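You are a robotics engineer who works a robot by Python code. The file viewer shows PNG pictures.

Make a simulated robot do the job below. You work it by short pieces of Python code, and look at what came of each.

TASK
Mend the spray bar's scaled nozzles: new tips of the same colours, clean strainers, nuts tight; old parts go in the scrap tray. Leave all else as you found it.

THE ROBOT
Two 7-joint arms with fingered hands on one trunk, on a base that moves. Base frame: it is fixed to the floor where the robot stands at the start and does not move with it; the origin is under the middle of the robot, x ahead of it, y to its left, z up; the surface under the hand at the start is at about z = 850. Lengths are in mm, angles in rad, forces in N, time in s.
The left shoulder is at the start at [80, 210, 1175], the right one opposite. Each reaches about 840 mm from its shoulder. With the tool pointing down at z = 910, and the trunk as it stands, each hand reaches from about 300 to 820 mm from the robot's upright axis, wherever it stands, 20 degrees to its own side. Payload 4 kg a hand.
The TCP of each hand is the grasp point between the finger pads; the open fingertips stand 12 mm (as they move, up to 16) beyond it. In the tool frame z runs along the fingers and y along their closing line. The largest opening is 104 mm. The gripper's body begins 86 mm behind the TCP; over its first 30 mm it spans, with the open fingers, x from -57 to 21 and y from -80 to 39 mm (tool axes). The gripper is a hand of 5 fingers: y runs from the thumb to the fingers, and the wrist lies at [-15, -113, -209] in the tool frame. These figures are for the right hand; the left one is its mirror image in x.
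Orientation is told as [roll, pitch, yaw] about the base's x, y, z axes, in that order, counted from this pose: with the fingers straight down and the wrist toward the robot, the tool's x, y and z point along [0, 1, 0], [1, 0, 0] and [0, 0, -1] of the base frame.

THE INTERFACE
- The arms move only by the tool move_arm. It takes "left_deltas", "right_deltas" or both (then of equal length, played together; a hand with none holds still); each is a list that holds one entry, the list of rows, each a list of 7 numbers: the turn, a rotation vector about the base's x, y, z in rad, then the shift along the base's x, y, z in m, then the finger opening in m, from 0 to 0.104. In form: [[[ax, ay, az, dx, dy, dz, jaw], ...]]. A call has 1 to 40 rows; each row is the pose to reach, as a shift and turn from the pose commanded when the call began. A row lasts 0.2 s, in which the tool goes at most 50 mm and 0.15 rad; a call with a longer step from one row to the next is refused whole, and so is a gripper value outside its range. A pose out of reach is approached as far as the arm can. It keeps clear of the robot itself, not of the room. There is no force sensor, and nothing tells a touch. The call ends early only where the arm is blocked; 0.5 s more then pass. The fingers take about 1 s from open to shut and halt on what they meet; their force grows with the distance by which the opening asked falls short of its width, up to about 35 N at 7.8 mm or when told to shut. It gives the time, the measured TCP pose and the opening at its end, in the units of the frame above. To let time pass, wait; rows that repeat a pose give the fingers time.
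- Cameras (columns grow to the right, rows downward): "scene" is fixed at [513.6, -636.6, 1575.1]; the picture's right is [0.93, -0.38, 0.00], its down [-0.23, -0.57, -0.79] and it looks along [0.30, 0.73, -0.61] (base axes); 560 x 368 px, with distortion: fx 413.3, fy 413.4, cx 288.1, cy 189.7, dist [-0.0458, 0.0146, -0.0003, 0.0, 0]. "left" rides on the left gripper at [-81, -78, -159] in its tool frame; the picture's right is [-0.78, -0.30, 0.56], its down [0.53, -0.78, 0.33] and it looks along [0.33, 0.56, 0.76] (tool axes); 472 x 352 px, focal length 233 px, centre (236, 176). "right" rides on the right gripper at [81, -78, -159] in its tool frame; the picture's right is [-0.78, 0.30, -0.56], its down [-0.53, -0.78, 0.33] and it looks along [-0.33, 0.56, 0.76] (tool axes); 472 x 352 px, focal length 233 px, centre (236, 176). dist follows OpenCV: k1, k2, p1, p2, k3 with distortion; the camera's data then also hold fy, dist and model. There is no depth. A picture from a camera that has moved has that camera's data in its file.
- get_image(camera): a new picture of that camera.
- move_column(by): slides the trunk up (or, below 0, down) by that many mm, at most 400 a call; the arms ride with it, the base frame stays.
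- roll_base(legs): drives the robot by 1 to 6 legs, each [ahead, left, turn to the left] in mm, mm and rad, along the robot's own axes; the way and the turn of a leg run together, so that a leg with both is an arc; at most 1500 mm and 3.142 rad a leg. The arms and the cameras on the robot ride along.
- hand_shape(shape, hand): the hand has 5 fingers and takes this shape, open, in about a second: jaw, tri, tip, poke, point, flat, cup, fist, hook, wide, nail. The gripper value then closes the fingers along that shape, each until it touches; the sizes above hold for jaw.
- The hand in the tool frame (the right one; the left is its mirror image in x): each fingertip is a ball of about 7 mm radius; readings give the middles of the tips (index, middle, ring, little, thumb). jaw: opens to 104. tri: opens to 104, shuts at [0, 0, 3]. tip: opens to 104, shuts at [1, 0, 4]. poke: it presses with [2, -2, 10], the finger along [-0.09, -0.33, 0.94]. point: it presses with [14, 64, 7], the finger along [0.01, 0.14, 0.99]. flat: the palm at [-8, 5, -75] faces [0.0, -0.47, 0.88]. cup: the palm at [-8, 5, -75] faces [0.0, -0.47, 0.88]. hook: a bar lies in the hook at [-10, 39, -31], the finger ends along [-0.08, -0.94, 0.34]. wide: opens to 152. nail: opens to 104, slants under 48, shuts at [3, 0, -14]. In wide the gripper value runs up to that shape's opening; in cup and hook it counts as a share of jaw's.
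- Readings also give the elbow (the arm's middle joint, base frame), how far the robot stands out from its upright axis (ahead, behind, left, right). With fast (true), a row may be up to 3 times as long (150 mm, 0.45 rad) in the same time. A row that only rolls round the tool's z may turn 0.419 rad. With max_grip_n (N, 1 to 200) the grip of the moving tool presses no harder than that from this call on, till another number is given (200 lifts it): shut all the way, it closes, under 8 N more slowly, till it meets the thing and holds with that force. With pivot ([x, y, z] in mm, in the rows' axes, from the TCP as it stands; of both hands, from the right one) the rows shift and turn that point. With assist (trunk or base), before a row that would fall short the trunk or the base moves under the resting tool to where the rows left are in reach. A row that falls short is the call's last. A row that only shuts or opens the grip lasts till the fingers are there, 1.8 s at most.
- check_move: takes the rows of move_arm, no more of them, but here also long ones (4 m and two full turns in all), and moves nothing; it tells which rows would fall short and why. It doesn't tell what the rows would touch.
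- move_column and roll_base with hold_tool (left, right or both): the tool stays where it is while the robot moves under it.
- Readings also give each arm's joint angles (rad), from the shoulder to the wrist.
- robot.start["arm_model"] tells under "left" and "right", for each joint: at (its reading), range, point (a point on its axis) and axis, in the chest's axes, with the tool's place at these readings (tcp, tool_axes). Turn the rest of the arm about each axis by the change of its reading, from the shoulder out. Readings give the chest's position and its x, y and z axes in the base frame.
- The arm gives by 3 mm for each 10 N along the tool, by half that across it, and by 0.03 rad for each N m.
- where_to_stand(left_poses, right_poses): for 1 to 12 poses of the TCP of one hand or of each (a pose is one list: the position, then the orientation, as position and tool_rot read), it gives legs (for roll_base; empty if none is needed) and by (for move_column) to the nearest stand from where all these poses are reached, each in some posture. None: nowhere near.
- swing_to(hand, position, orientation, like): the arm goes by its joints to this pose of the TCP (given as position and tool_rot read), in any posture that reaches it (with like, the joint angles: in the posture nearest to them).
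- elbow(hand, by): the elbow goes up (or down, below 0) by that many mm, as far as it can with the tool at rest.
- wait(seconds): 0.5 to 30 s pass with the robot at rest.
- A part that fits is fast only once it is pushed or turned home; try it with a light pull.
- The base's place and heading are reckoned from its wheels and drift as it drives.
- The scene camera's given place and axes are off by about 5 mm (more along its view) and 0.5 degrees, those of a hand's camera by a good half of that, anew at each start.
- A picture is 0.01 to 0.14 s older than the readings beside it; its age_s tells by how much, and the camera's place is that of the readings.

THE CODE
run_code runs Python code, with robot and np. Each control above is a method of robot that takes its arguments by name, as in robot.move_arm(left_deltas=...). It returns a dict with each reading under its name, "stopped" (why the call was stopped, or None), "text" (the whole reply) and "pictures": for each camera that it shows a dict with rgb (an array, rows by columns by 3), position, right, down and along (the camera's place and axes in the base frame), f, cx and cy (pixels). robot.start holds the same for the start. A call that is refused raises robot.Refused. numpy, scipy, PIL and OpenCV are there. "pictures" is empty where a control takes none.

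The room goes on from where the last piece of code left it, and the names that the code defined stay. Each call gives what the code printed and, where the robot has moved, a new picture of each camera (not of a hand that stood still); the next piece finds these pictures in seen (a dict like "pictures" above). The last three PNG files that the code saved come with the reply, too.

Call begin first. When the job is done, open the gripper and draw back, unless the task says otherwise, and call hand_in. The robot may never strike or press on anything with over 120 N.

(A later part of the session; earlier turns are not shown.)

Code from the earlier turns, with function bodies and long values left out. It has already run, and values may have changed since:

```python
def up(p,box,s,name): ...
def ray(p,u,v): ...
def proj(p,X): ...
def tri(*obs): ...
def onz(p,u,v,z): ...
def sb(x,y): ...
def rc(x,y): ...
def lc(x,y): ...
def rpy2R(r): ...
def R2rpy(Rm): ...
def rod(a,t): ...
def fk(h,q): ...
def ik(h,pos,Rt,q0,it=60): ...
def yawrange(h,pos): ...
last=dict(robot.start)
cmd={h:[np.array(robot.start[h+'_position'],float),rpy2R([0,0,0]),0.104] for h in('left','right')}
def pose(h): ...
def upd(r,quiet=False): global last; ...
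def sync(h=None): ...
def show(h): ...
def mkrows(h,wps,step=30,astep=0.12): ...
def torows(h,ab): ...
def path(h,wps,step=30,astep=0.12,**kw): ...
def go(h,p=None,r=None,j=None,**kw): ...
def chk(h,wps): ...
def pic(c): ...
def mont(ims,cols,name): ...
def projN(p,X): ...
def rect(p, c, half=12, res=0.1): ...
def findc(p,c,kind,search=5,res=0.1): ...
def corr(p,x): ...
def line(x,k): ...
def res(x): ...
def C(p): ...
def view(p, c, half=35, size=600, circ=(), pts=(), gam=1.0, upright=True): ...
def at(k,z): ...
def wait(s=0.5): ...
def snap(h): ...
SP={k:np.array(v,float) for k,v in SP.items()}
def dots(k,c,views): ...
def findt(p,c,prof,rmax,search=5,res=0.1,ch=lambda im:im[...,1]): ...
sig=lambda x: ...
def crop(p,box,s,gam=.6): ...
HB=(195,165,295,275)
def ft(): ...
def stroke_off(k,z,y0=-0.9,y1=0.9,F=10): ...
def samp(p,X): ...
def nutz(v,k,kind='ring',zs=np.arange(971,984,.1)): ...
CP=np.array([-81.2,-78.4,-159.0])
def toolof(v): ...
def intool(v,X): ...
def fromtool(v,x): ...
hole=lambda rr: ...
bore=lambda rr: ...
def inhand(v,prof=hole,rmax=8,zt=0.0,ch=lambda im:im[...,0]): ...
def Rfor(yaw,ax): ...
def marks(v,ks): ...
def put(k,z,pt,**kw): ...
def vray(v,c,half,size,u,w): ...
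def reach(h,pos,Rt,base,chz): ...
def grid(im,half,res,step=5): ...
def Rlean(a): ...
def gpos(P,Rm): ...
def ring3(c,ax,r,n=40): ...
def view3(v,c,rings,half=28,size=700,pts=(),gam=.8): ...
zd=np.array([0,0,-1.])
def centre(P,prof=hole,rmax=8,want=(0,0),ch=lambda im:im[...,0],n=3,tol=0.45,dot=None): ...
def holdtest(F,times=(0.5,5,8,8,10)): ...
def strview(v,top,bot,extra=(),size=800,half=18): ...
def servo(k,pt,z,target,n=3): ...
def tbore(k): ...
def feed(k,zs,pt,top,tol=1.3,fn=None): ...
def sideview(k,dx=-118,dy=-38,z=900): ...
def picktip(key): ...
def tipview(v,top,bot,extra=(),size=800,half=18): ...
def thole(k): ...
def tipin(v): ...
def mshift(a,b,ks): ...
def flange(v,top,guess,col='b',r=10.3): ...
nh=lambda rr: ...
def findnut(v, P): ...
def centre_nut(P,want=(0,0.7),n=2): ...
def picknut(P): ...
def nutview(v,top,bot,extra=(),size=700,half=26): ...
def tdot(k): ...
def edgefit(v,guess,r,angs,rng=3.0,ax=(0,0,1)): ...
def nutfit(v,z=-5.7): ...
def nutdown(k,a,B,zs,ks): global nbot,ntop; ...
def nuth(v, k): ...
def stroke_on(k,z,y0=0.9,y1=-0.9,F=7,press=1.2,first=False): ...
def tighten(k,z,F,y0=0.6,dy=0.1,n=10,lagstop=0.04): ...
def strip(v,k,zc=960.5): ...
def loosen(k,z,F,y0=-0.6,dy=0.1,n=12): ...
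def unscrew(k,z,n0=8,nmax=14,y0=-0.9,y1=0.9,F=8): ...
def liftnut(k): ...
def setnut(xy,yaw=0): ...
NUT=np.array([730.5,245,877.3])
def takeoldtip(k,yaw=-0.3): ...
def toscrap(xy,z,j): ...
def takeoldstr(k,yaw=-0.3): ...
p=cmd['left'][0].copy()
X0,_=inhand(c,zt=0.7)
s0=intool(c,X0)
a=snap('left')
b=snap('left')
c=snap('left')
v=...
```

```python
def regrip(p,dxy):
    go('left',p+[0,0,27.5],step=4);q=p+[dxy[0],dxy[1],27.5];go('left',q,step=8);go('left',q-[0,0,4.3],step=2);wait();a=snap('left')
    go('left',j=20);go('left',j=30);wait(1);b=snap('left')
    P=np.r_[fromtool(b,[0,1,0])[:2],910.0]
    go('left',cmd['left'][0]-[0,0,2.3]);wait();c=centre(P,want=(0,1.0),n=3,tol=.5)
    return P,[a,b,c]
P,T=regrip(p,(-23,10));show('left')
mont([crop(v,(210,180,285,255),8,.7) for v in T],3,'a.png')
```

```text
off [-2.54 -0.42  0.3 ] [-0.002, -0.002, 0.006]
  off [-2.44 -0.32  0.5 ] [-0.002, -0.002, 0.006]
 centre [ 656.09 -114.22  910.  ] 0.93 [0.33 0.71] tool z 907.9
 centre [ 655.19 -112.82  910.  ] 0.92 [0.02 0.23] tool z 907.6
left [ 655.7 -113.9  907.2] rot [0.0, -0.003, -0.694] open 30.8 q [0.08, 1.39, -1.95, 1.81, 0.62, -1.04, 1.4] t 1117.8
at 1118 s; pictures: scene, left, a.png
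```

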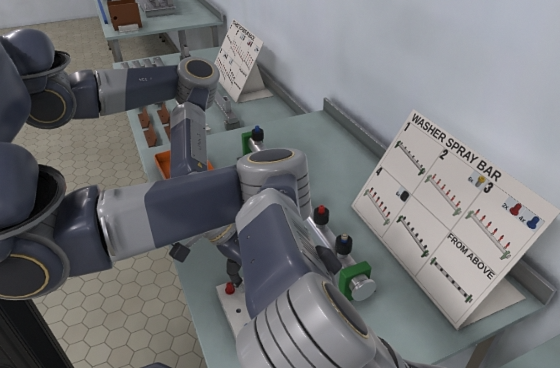

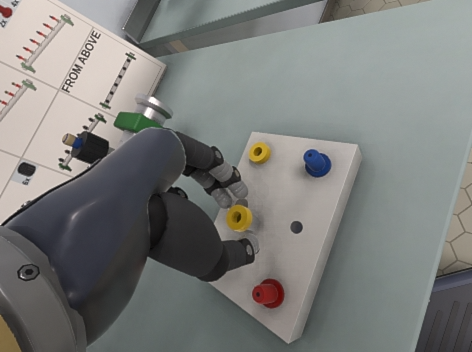

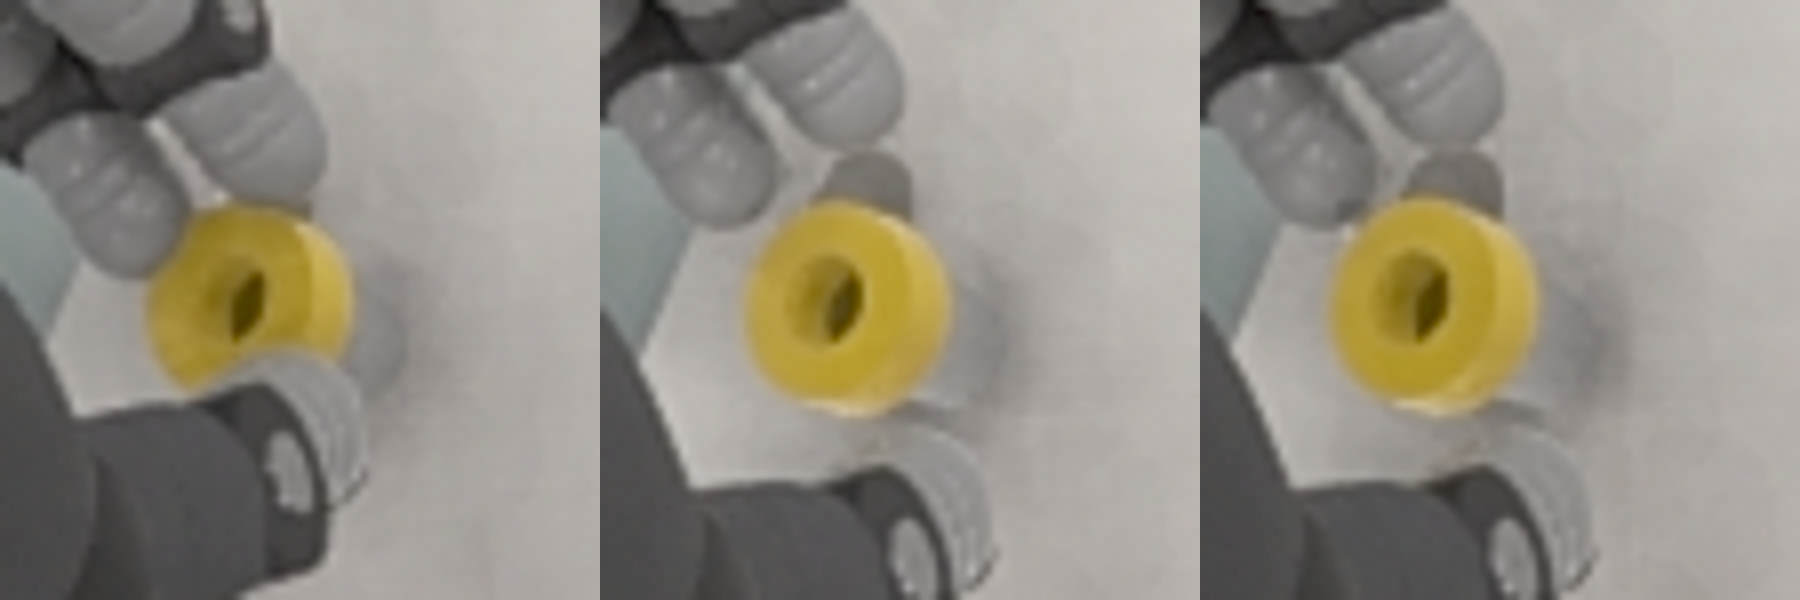

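```python
def gripstanding(P):
    go('left',cmd['left'][0]+[0,0,0.7]);wait();v=snap('left');zt=np.mean([P[2]-toolof(v)[0][2],P[2]-pose('left')[0][2]])*-1
    s0=intool(v,inhand(v,zt=zt)[0]);print('zt',zt,s0);p=cmd['left'][0].copy()
    for j in(25.5,22,18.5): go('left',j=j)
    go('left',j=0,max_grip_n=2.5);wait();a=snap('left')
    go('left',p+[0,0,4],step=2);wait(5);b=snap('left');wait(5);c=snap('left');print(last['left_opening'],ft())
    for v in(a,b,c): print(intool(v,inhand(v,zt=zt)[0]))
    return zt,[a,b,c]
zt,T=gripstanding(P)
mont([crop(v,(210,180,285,255),8,.7) for v in T],3,'a.png')
```

```text
zt -1.332573315969114 [ 0.41  0.18 -1.33]
9.5 [[-9.4, 11.2, 4.8], [8.7, 14.8, 4.3], [-1.1, -15.7, 4.4]]
[ 0.23  0.59 -1.33]
[-0.28  0.75 -1.33]
[-0.28  0.76 -1.33]
at 1133 s; pictures: scene, left, a.png
```

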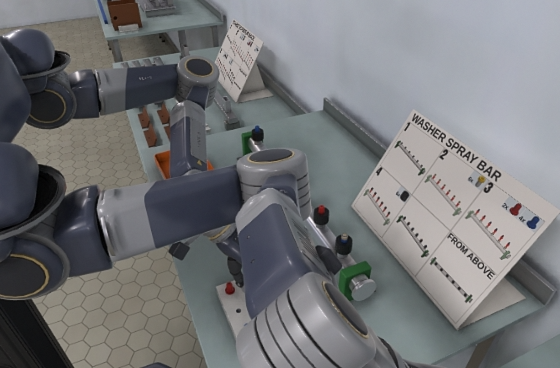

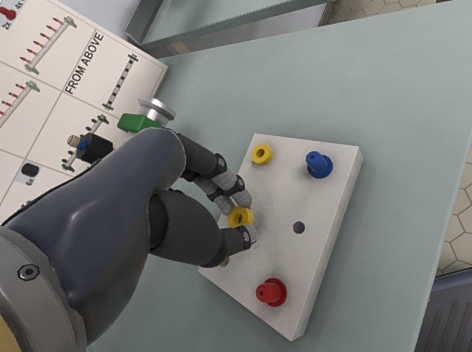

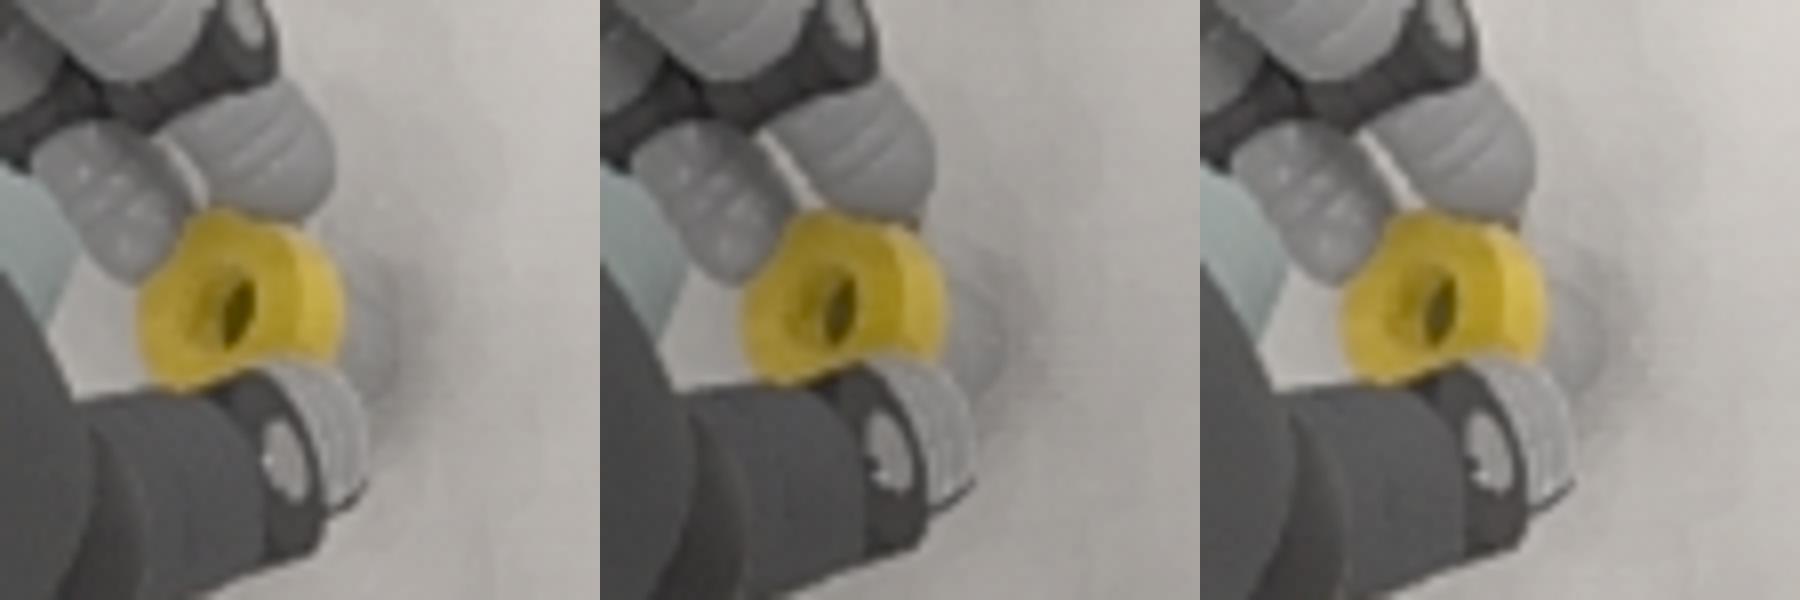

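```python
def overnut(zt):
    Rt=rpy2R([0,0,-0.3]);bot=np.array([0,0.7,31+zt]);d=Rt@(bot-CP);d/=-d[2]
    Q=NUT-d*15-Rt@bot+np.r_[-d[:2]*6,0];p=cmd['left'][0].copy()
    path('left',[([p[0],p[1],950],None),([Q[0],(Q[1]+p[1])/2,945],[0,0,-0.3]),(Q+[0,0,15],None),(Q,None)],step=22);wait();a=snap('left')
    top=intool(a,inhand(a,zt=zt)[0])
    bt,sc=0,0
    print(top,last['left_opening'],ft())
    return a,top
a,top=overnut(zt)
mont([strview(a,top,top+[0,0,31])],1,'a.png')
```

```text
[ 0.29  1.27 -1.33] 9.7 [[-8.8, 12.5, 4.1], [8.1, 14.9, 4.5], [-0.1, -13.4, 4.4]]
at 1139 s; pictures: scene, left, a.png
```

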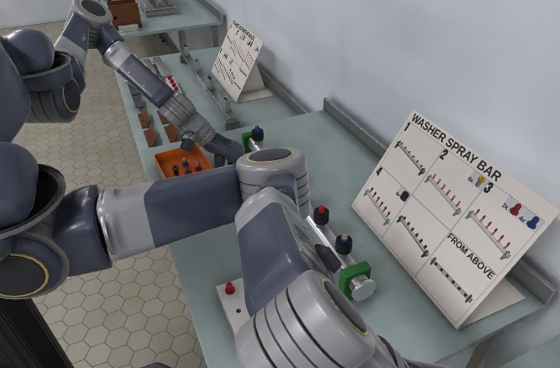

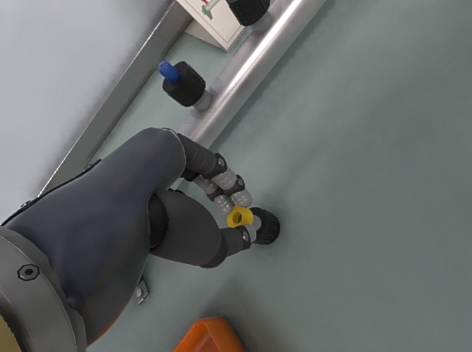

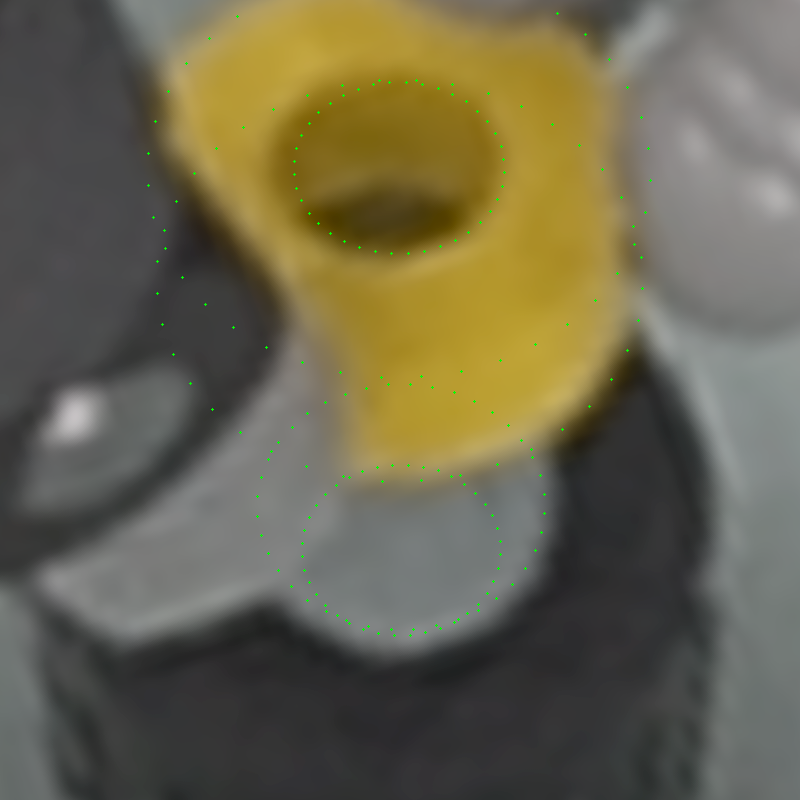

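```python
bot=top+[-0.35,-0.3,31];Rw=rpy2R([0,0,-0.3]);off=np.zeros(3)
def strapproach(k,ks):
    p=cmd['left'][0];go('left',[p[0],p[1],1022],step=25);put(k,992,bot,step=25)
    a,B=servo(k,bot,988,tbore(k));print(marks(a,ks))
    for i in range(3):
        put(k,962.5,bot,step=6);wait();b=snap('left');Bb=B+mshift(a,b,ks);e=Bb-fromtool(b,bot);print(e,intool(b,inhand(b,zt=top[2])[0]))
        off[:2]+=.7*e[:2]
        if np.hypot(*e[:2])<.6:break
    return a,B,b,Bb
a,B,b,Bb=strapproach(2,[1,3,4])
mont([strview(a,top,bot,[(B,zd,7.2)],half=24),strview(b,top,bot,[(Bb,zd,7.2),(Bb,zd,11.3)],half=24)],2,'a.png')
```

```text
target [843.89 287.02 959.3 ] 0.97 err [ -0.3   -1.97 -28.47] off [0. 0. 0.] open 10.5
 target [842.59 287.32 959.3 ] 0.97 err [ -0.93  -0.48 -28.48] off [-0.24 -1.58  0.  ] open 12.6
  off [0.2  2.4  0.73] [-0.005, -0.002, 0.003]
 target [843.19 288.92 959.3 ] 0.97 err [  0.37  -0.5  -29.48] off [-0.98 -1.96  0.  ] open 10.6
[(1, 0.94, [-1.0, 0.7]), (3, 1.0, [-0.9, 0.1]), (4, 0.97, [-0.3, -0.3])]
[ 0.7   0.37 -4.67] [ 1.03  0.62 -1.33]
[-1.11  0.21 -3.8 ] [ 1.03  0.62 -1.33]
[ 0.04  0.3  -2.87] [ 1.22  0.57 -1.33]
at 1150 s; pictures: scene, left, a.png
```

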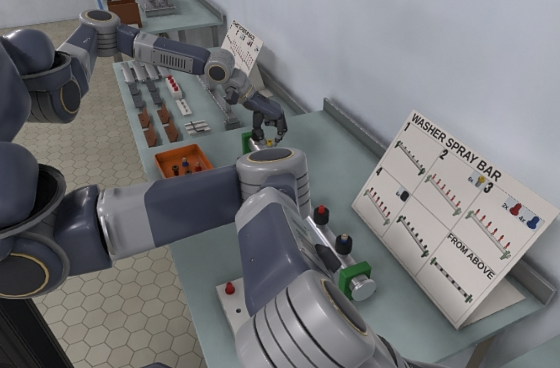

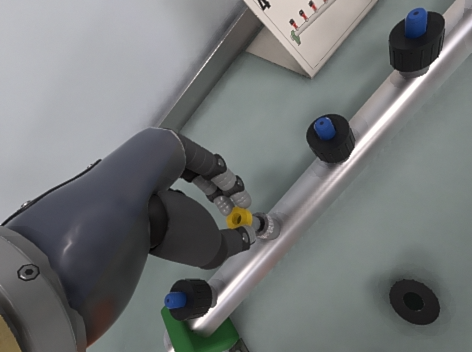

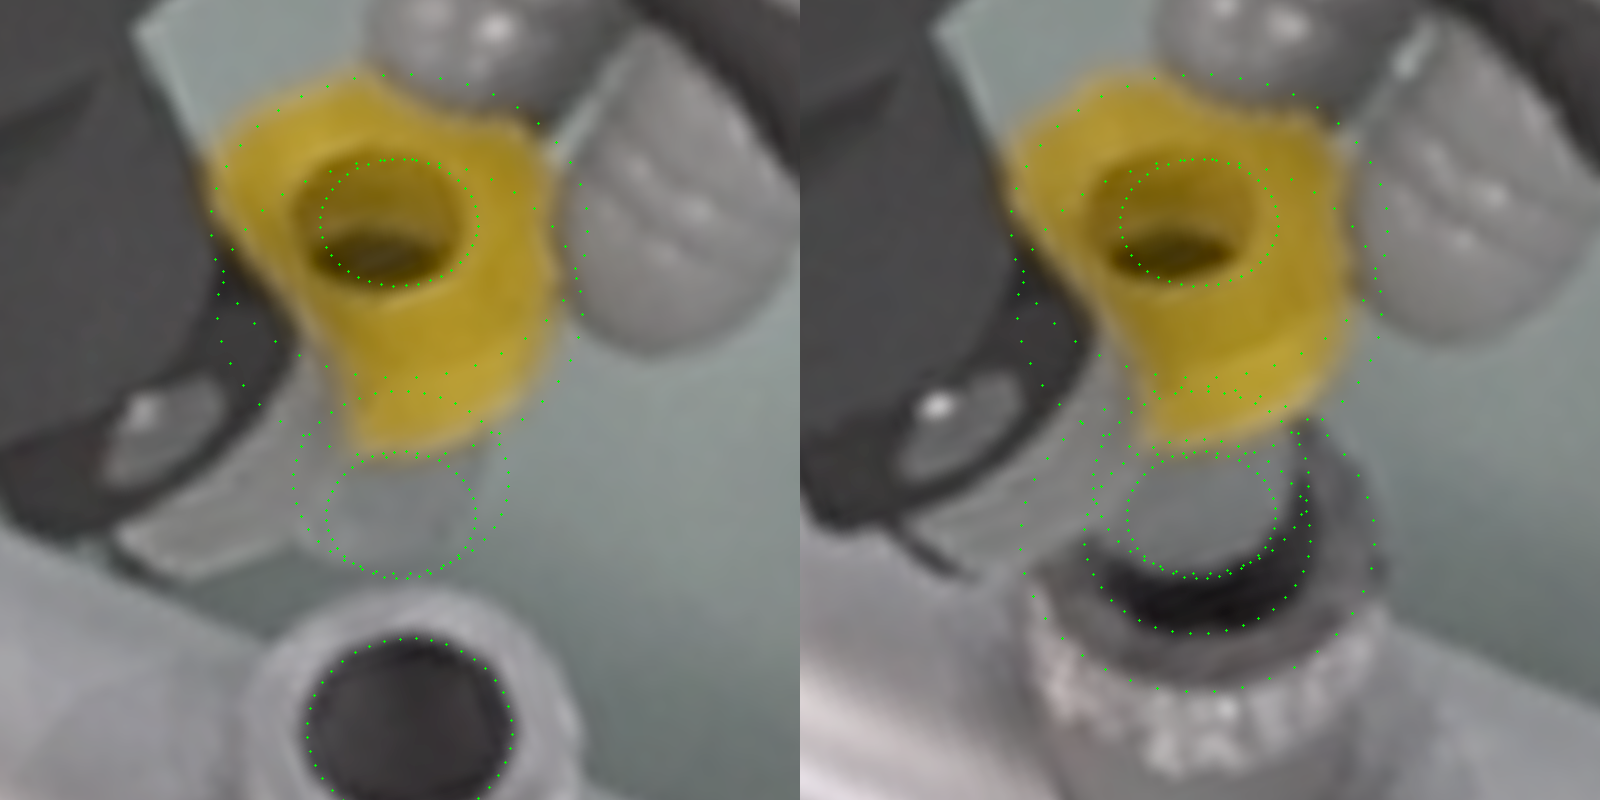

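```python
top=np.array([1.2,0.55,-1.33]);bot=np.array([0.9,0.1,29.67])
T=feed(2,(958.5,954,947,940,936.8),bot,top,tol=1.8)
mont([crop(v,(210,180,285,255),7,.7) for v in T],3,'a.png')
```

```text
958.5 shift [-0.08  0.05 -0.  ] 0.69 z 958.6 10.5
954 shift [-0.07  0.04 -0.  ] 0.71 z 953.6 10.5
947 shift [-0.24  0.2   0.  ] 0.74 z 946.3 9.4
940 shift [-0.14  0.17 -0.  ] 0.78 z 940.5 9.4
936.8 shift [-0.11  0.26 -0.  ] 0.79 z 937.9 9.4
at 1156 s; pictures: scene, left, a.png
```

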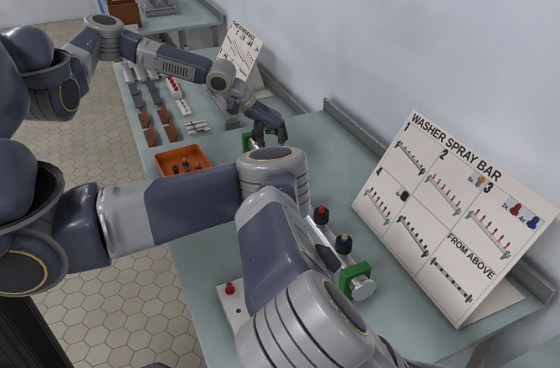

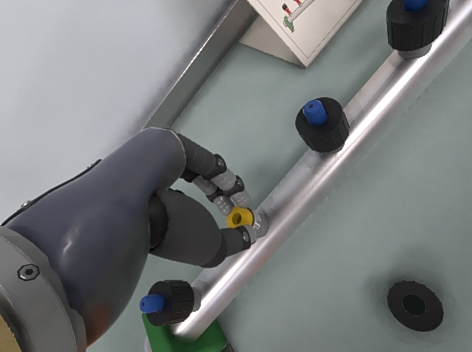

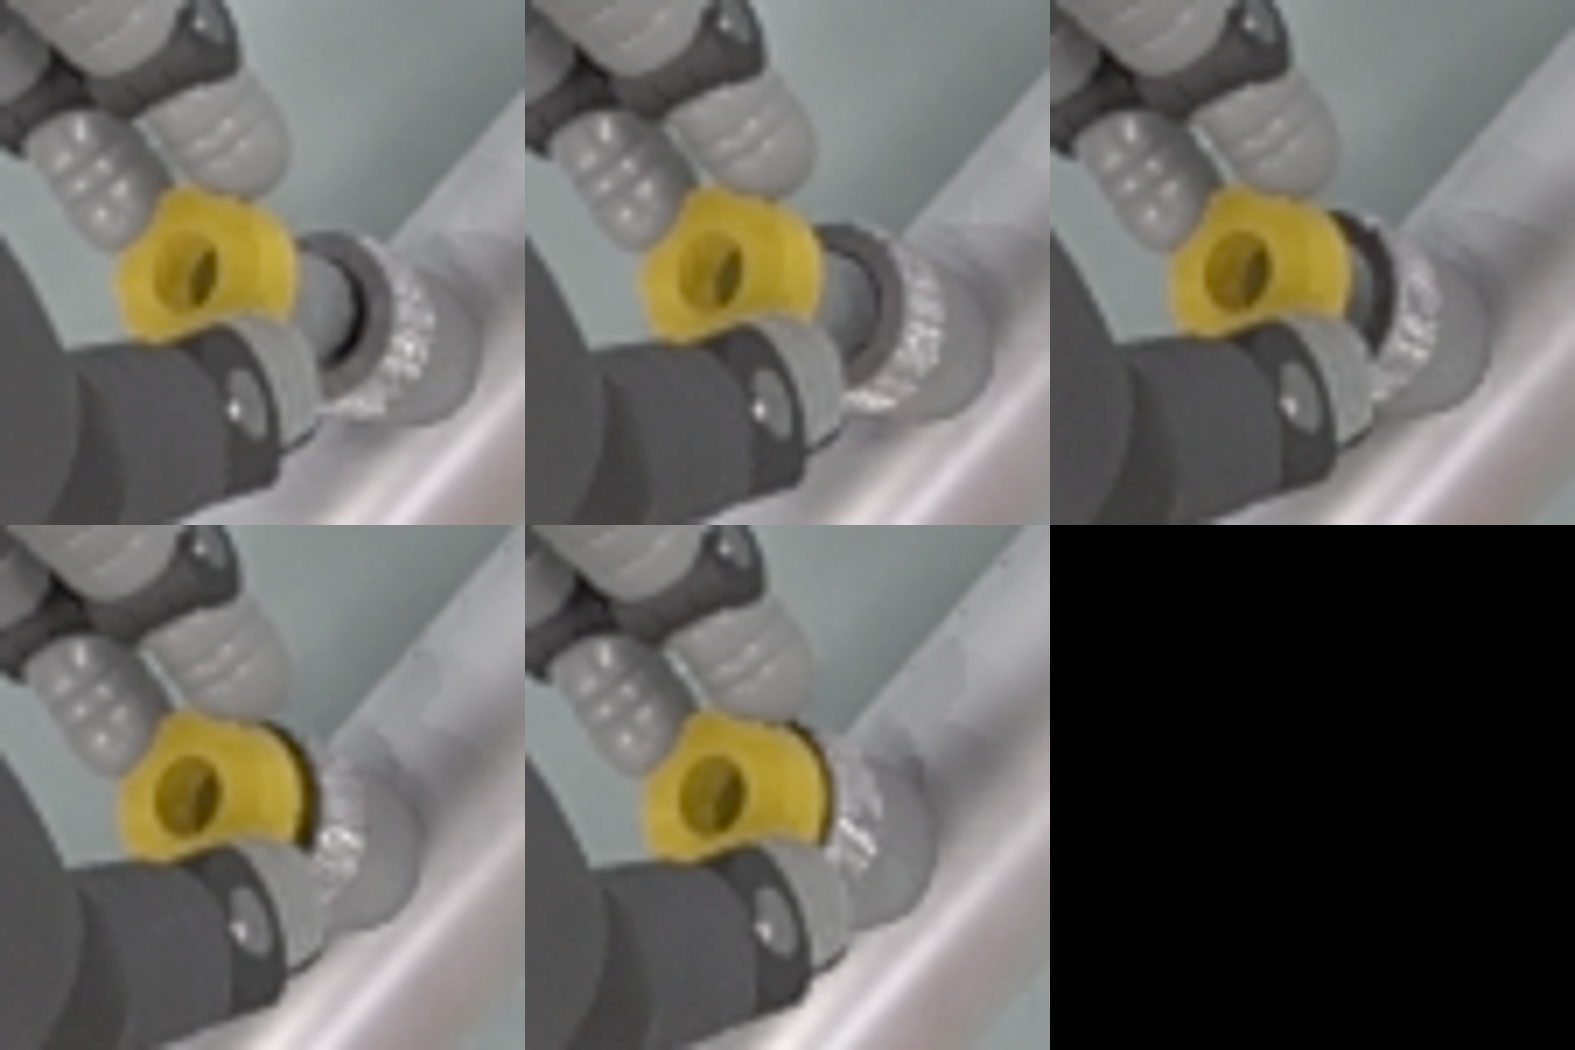

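```python
put(2,936.0,bot);go('left',j=22);go('left',j=34);wait();a=snap('left')
go('left',cmd['left'][0]+[0,0,55],step=12)
s2=sideview(2,dx=-118,dy=-25,z=910)
go('left',[690,60,1000],[0,0,-0.3]);go('left',SP['r']+[0,0,70],[0,0,-0.5],j=32);go('left',SP['r']+[0,0,16],step=12);wait()
b=centre(SP['r'],dot='dot',want=(0,1.5),tol=.7)
T,ttop=picktip('r')
def flange(v,top,guess): return edgefit(v,guess,10.3,np.linspace(-0.2,1.6,30),rng=2.4)
tbot,_=flange(T[-1],ttop,[0,1.3,ttop[2]+22]);print(ttop,tbot,flange(T[0],ttop,[0,1.3,ttop[2]+22]))
mont([crop(a,HB,5.5),view(s2,at(2,965),35,605,[(at(2,967.3),10.5),(at(2,959.3),11)],[],.7),tipview(T[-1],ttop,tbot,size=605)],3,'a.png')
```

```text
off [-0.49  2.28 -2.3 ] [0.001, -0.007, 0.004]
 centre [616.9  -70.68 901.89] 0.92 [ 0.22 -0.7 ] tool z 918.2
 centre [616.9  -71.48 901.89] 0.95 [-0.7   0.17] tool z 917.1
 centre [617.   -71.48 901.89] 0.93 [-0.62  0.17] tool z 917.2
 centre [617.9  -70.48 901.89] 0.95 [ 1.51 -0.85] tool z 897.1
  off [0.68 1.38 2.61] [-0.005, -0.004, 0.005]
 centre [616.4  -70.48 901.89] 0.95 [-0.25  0.09] tool z 895.9
before [-0.04  1.25 -6.  ]
  off [0.68 1.08 2.21] [-0.005, -0.004, 0.005]
  off [0.68 1.18 2.21] [-0.005, -0.004, 0.005]
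  off [0.68 1.18 2.21] [-0.005, -0.004, 0.005]
  off [0.68 1.18 2.21] [-0.005, -0.004, 0.005]
  off [0.68 1.18 2.11] [-0.005, -0.004, 0.005]
[ 0.64  2.93 -6.  ] 0.93788904
[ 0.74  3.11 -6.  ] 0.93731296
[ 0.82  3.06 -5.99] 0.94747424
8.7 [[-7.7, 10.9, 3.9], [9.4, 10.9, 3.9], [-0.4, -10.2, 2.5]]
[ 0.82  3.06 -5.99] [ 1.    3.4  16.01] (array([-0.3 ,  0.3 , 16.01]), 2.9)
at 1186 s; pictures: scene, left, a.png
```

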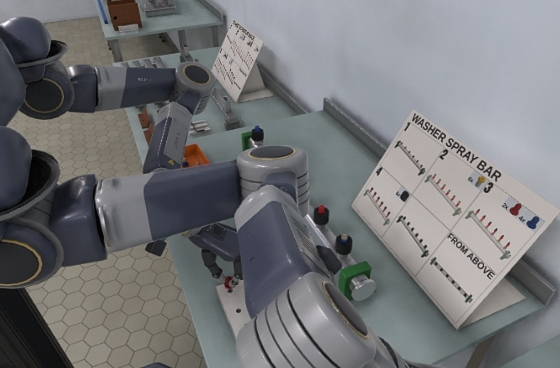

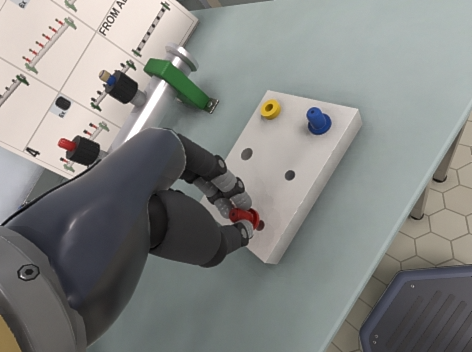

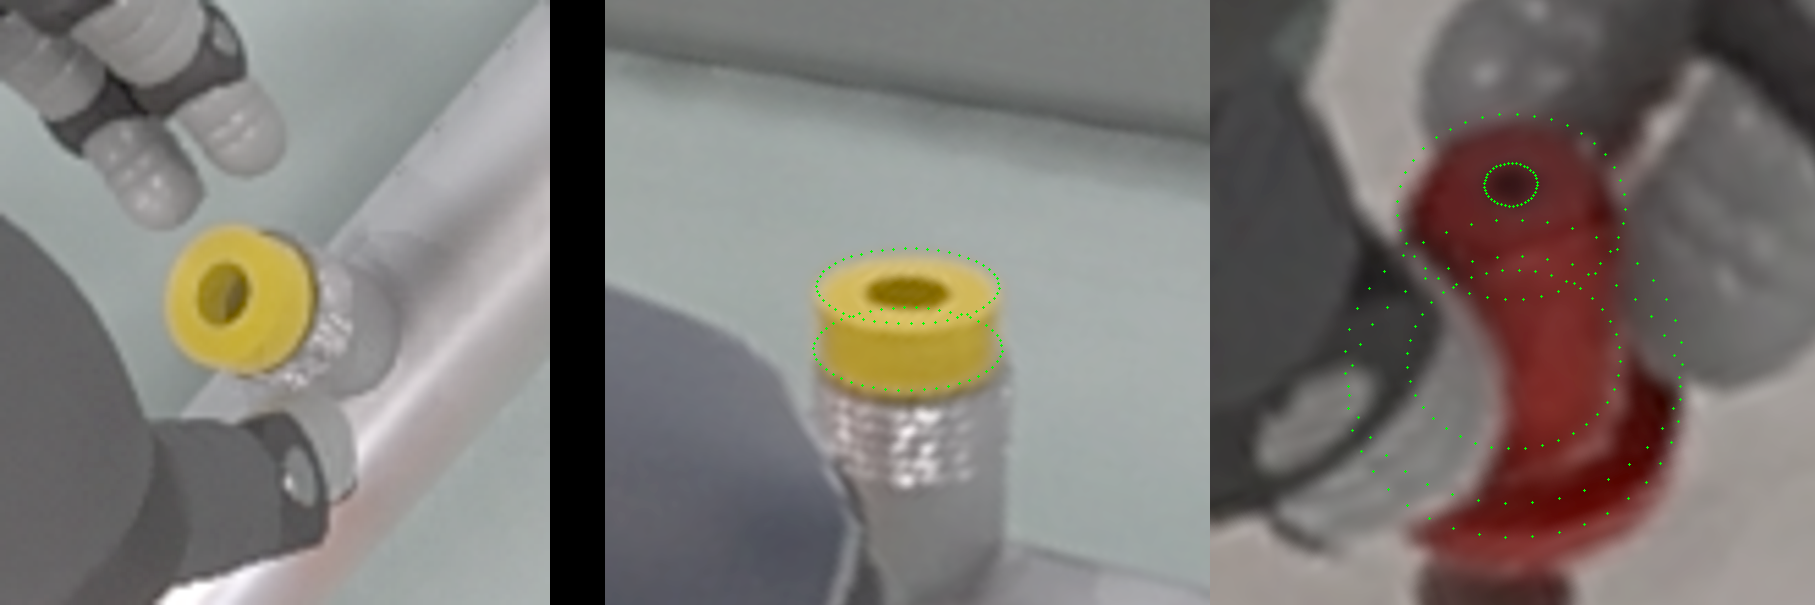

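```python
def tipmeasure(xy):
    global ttop,tbot
    p=cmd['left'][0];path('left',[([p[0],p[1],950],None),([xy[0],xy[1],945],[0,0,-0.3])],step=25);wait(2);v=snap('left')
    ttop=intool(v,tipin(v)[0]);tb,sc=flange(v,ttop,[0,1.3,ttop[2]+22]);tbot=tb+[0.25,0.6,0];print(ttop,tbot,sc,ft());return v
v=tipmeasure((700,120))
mont([tipview(v,ttop,tbot),tipview(T[0],np.array([-0.04,1.25,-6]),np.array([-0.04,1.25,16]))],2,'a.png')
```

```text
off [-0.4  1.8  1.8] [-0.003, -0.002, 0.005]
[ 0.8   2.96 -5.99] [ 1.45  4.3  16.01] 2.86 [[-7.7, 10.8, 3.9], [9.4, 10.9, 3.9], [-0.4, -10.2, 2.5]]
at 1191 s; pictures: scene, left, a.png
```

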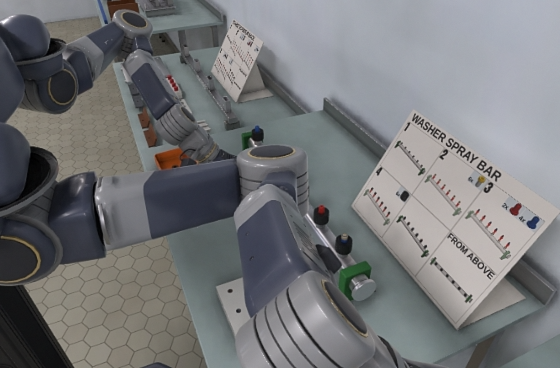

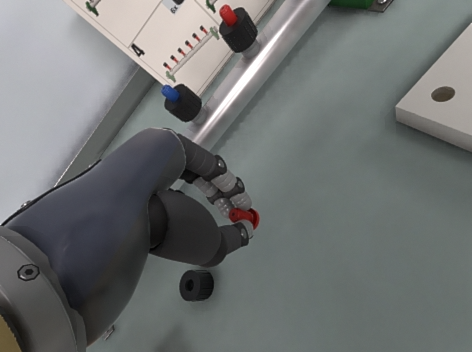

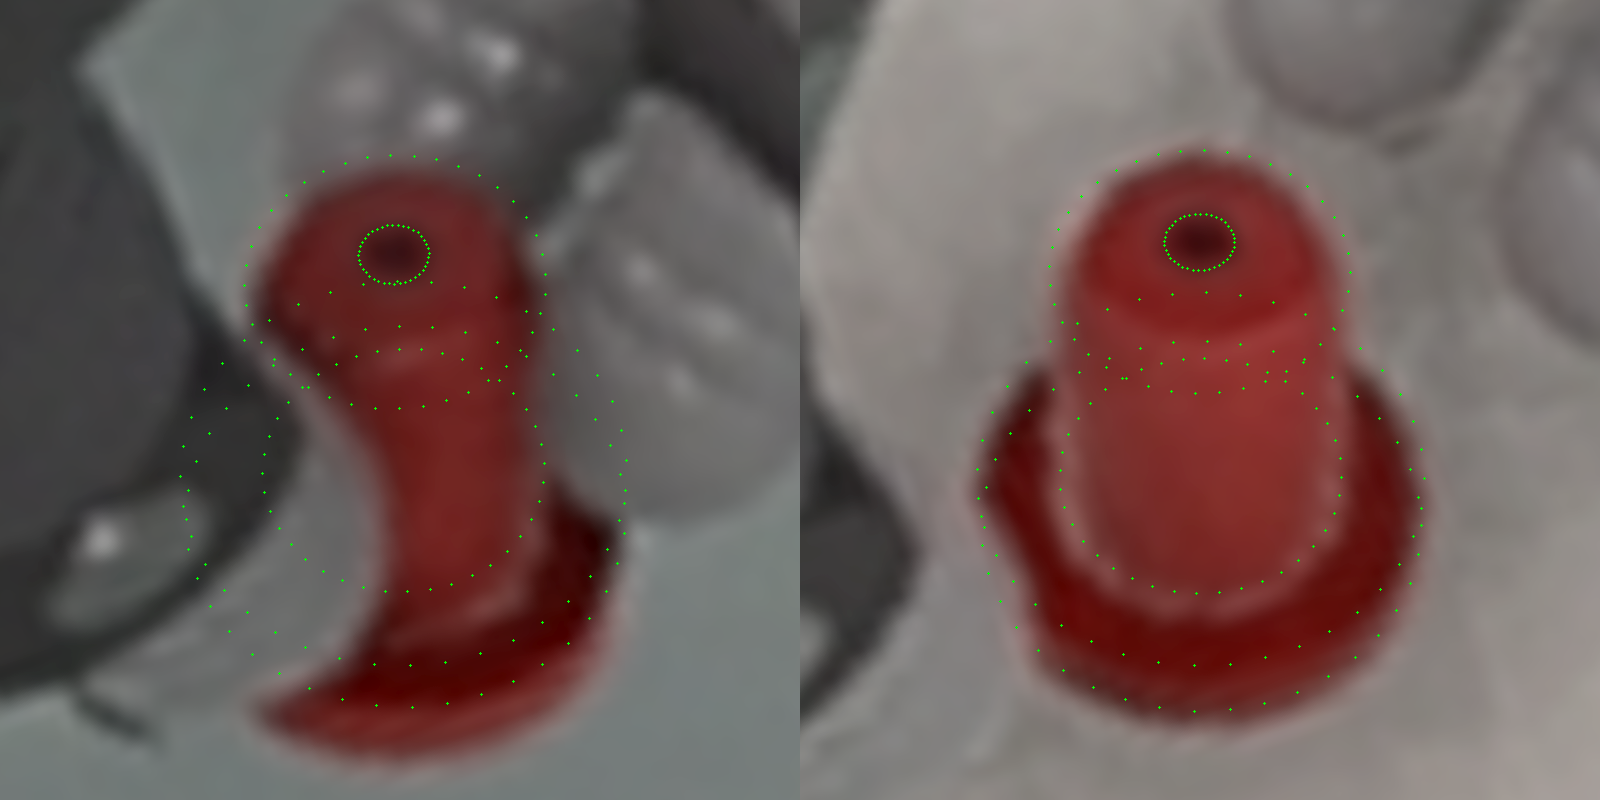

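```python
tbot=np.array([0.14,2.5,16.0])
def tipapproach(k,ks):
    global Rw,off
    Rw=Rfor(-0.3,tbot-ttop);off=np.array([-0.7,-1.2,0]) if k==2 else np.zeros(3)
    p=cmd['left'][0];go('left',[p[0],p[1],1028],step=25);put(k,1012,tbot,step=28)
    a,B=servo(k,tbot,1002,thole(k),n=2);print(marks(a,ks))
    for i in range(3):
        put(k,976,tbot,step=6);wait();b=snap('left');Bb=B+mshift(a,b,ks);e=Bb-fromtool(b,tbot);print(e,intool(b,tipin(b)[0]))
        off[:2]+=.7*e[:2]
        if np.hypot(*e[:2])<.5:break
    return a,B,b,Bb
a,B,b,Bb=tipapproach(2,[1,3,4])
mont([tipview(a,ttop,tbot,[(B,zd,4.4)],half=24),tipview(b,ttop,tbot,[(Bb,zd,10.5),(Bb-[0,0,8],zd,10.5)],half=24)],2,'a.png')
```

```text
off [-1.   3.   1.2] [-0.003, -0.004, 0.003]
 target [843.69 289.22 967.3 ] 0.96 err [  0.75  -0.46 -35.16] off [-0.7 -1.2  0. ] open 8.7
 target [843.59 288.82 967.3 ] 0.96 err [ -0.14   0.1  -35.17] off [-0.1  -1.57  0.  ] open 8.7
[(1, 0.92, [-0.8, -0.2]), (3, 0.99, [-0.4, -0.8]), (4, 0.97, [0.2, -1.4])]
[-1.15 -0.14 -9.79] [ 0.73  3.09 -5.99]
[-1.21 -0.17 -9.79] [ 0.73  3.09 -5.99]
[  0.56   0.63 -10.4 ] [ 0.73  3.09 -5.99]
at 1200 s; pictures: scene, left, a.png
```

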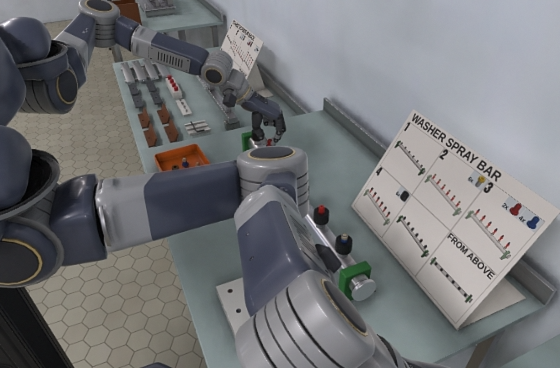

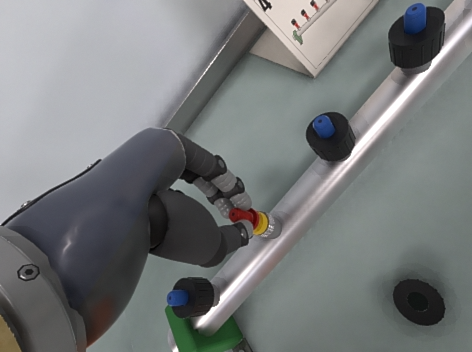

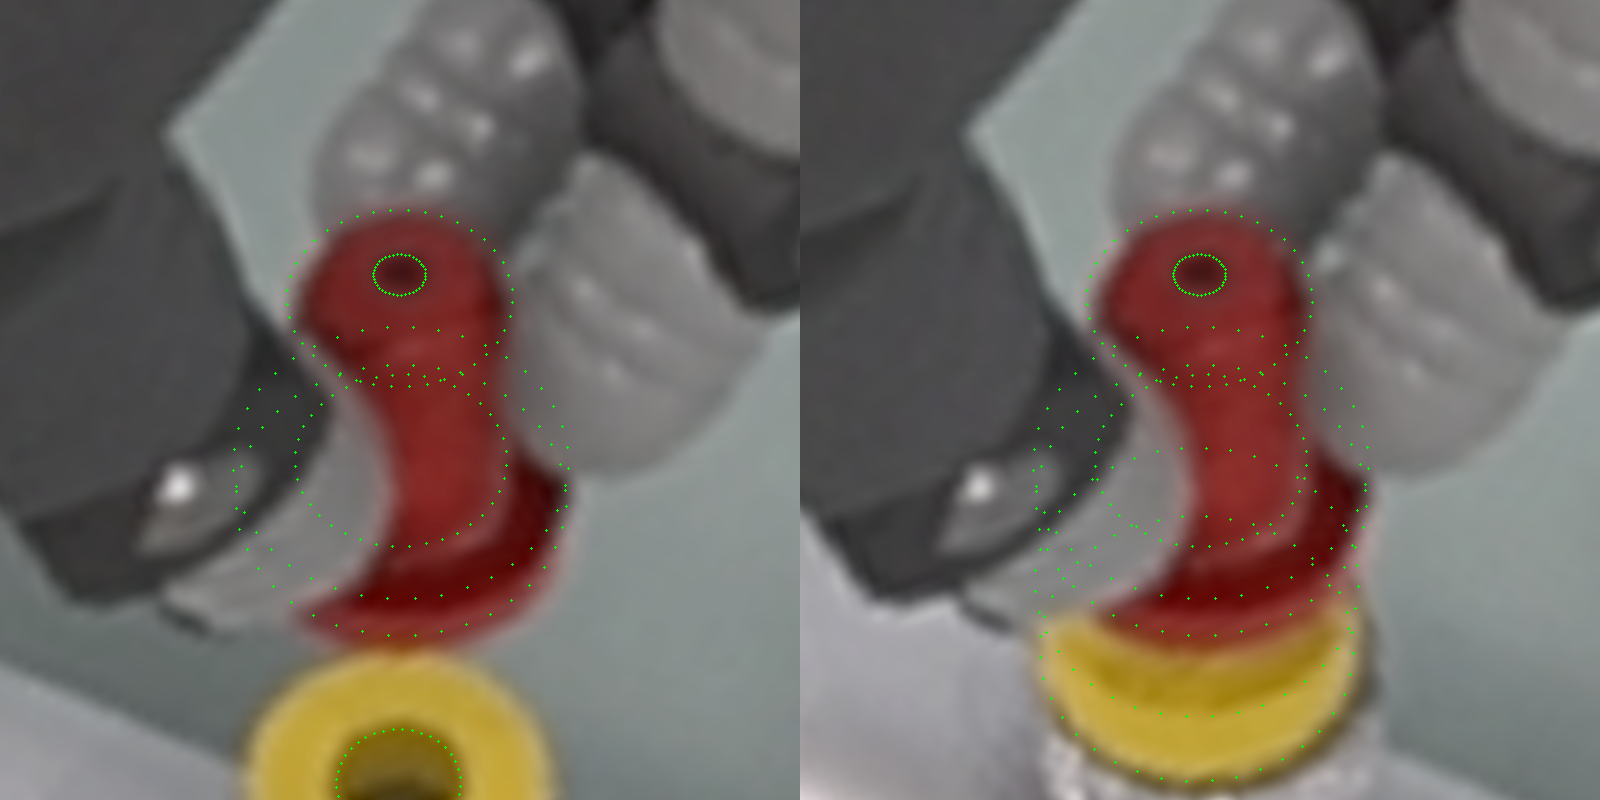

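```python
ttop=np.array([0.73,3.09,-5.99])
T=feed(2,(973,970.5,968.5,966.8),tbot,ttop,fn=tipin,tol=0.9)
mont([tipview(v,ttop,tbot,half=24,size=480) for v in T],4,'a.png')
```

```text
973 shift [ 0. -0.  0.] 0.96 z 972.3 8.7
  off [-0.13  2.4   1.47] [-0.004, -0.003, 0.004]
970.5 shift [0.62 0.65 0.03] 0.96 z 971.0 8.7
968.5 shift [2.  2.1 0.1] 0.94 z 969.9 8.7
at 1204 s; pictures: scene, left, a.png
```

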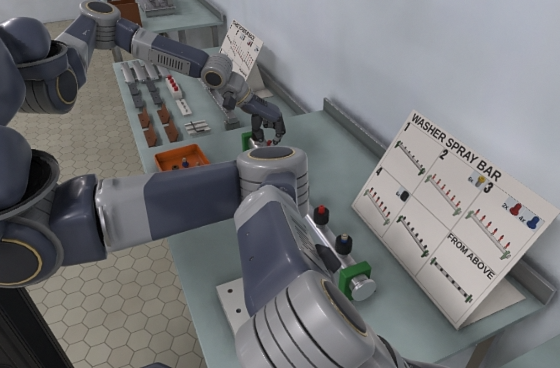

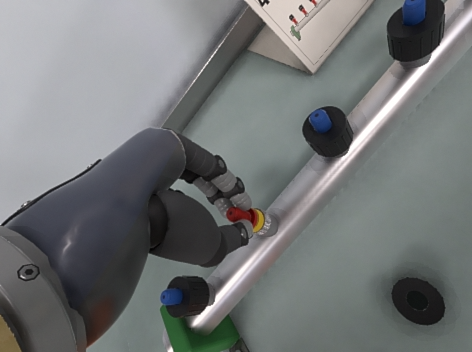

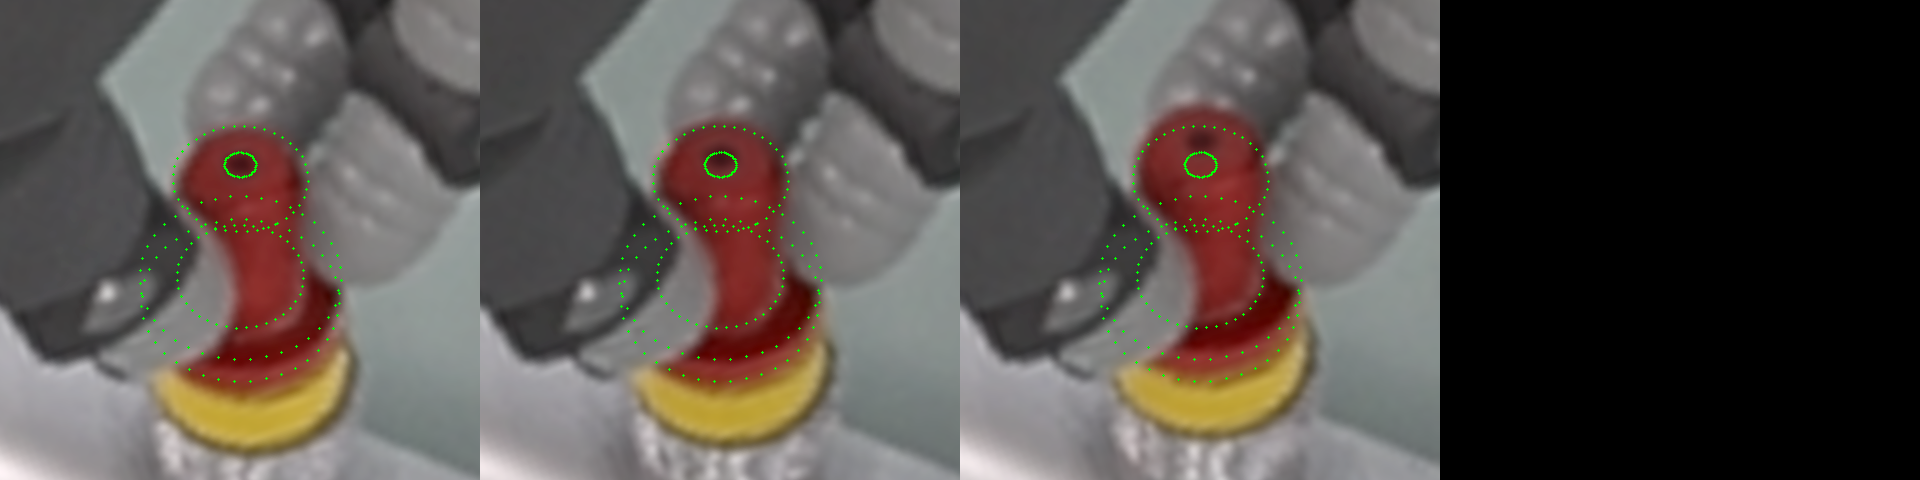

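```python
put(2,975,tbot,step=3);wait();b=snap('left');put(2,1004,tbot,step=8);wait();a=snap('left')
B,sc=thole(2)(a);print(B,sc,intool(a,tipin(a)[0]),ft())
mont([tipview(T[-1],ttop,tbot,half=20,size=660),tipview(b,ttop,tbot,half=20,size=660),tipview(a,ttop,tbot,half=20,size=660)],3,'a.png')
```

```text
off [-2.43  1.5  -0.23] [-0.004, -0.005, 0.003]
[841.99 287.32 967.3 ] 0.96544015 [ 2.3   4.8  -5.91] [[-7.7, 10.8, 3.9], [9.4, 10.9, 3.9], [0.3, -9.7, 2.3]]
at 1207 s; pictures: scene, left, a.png
```

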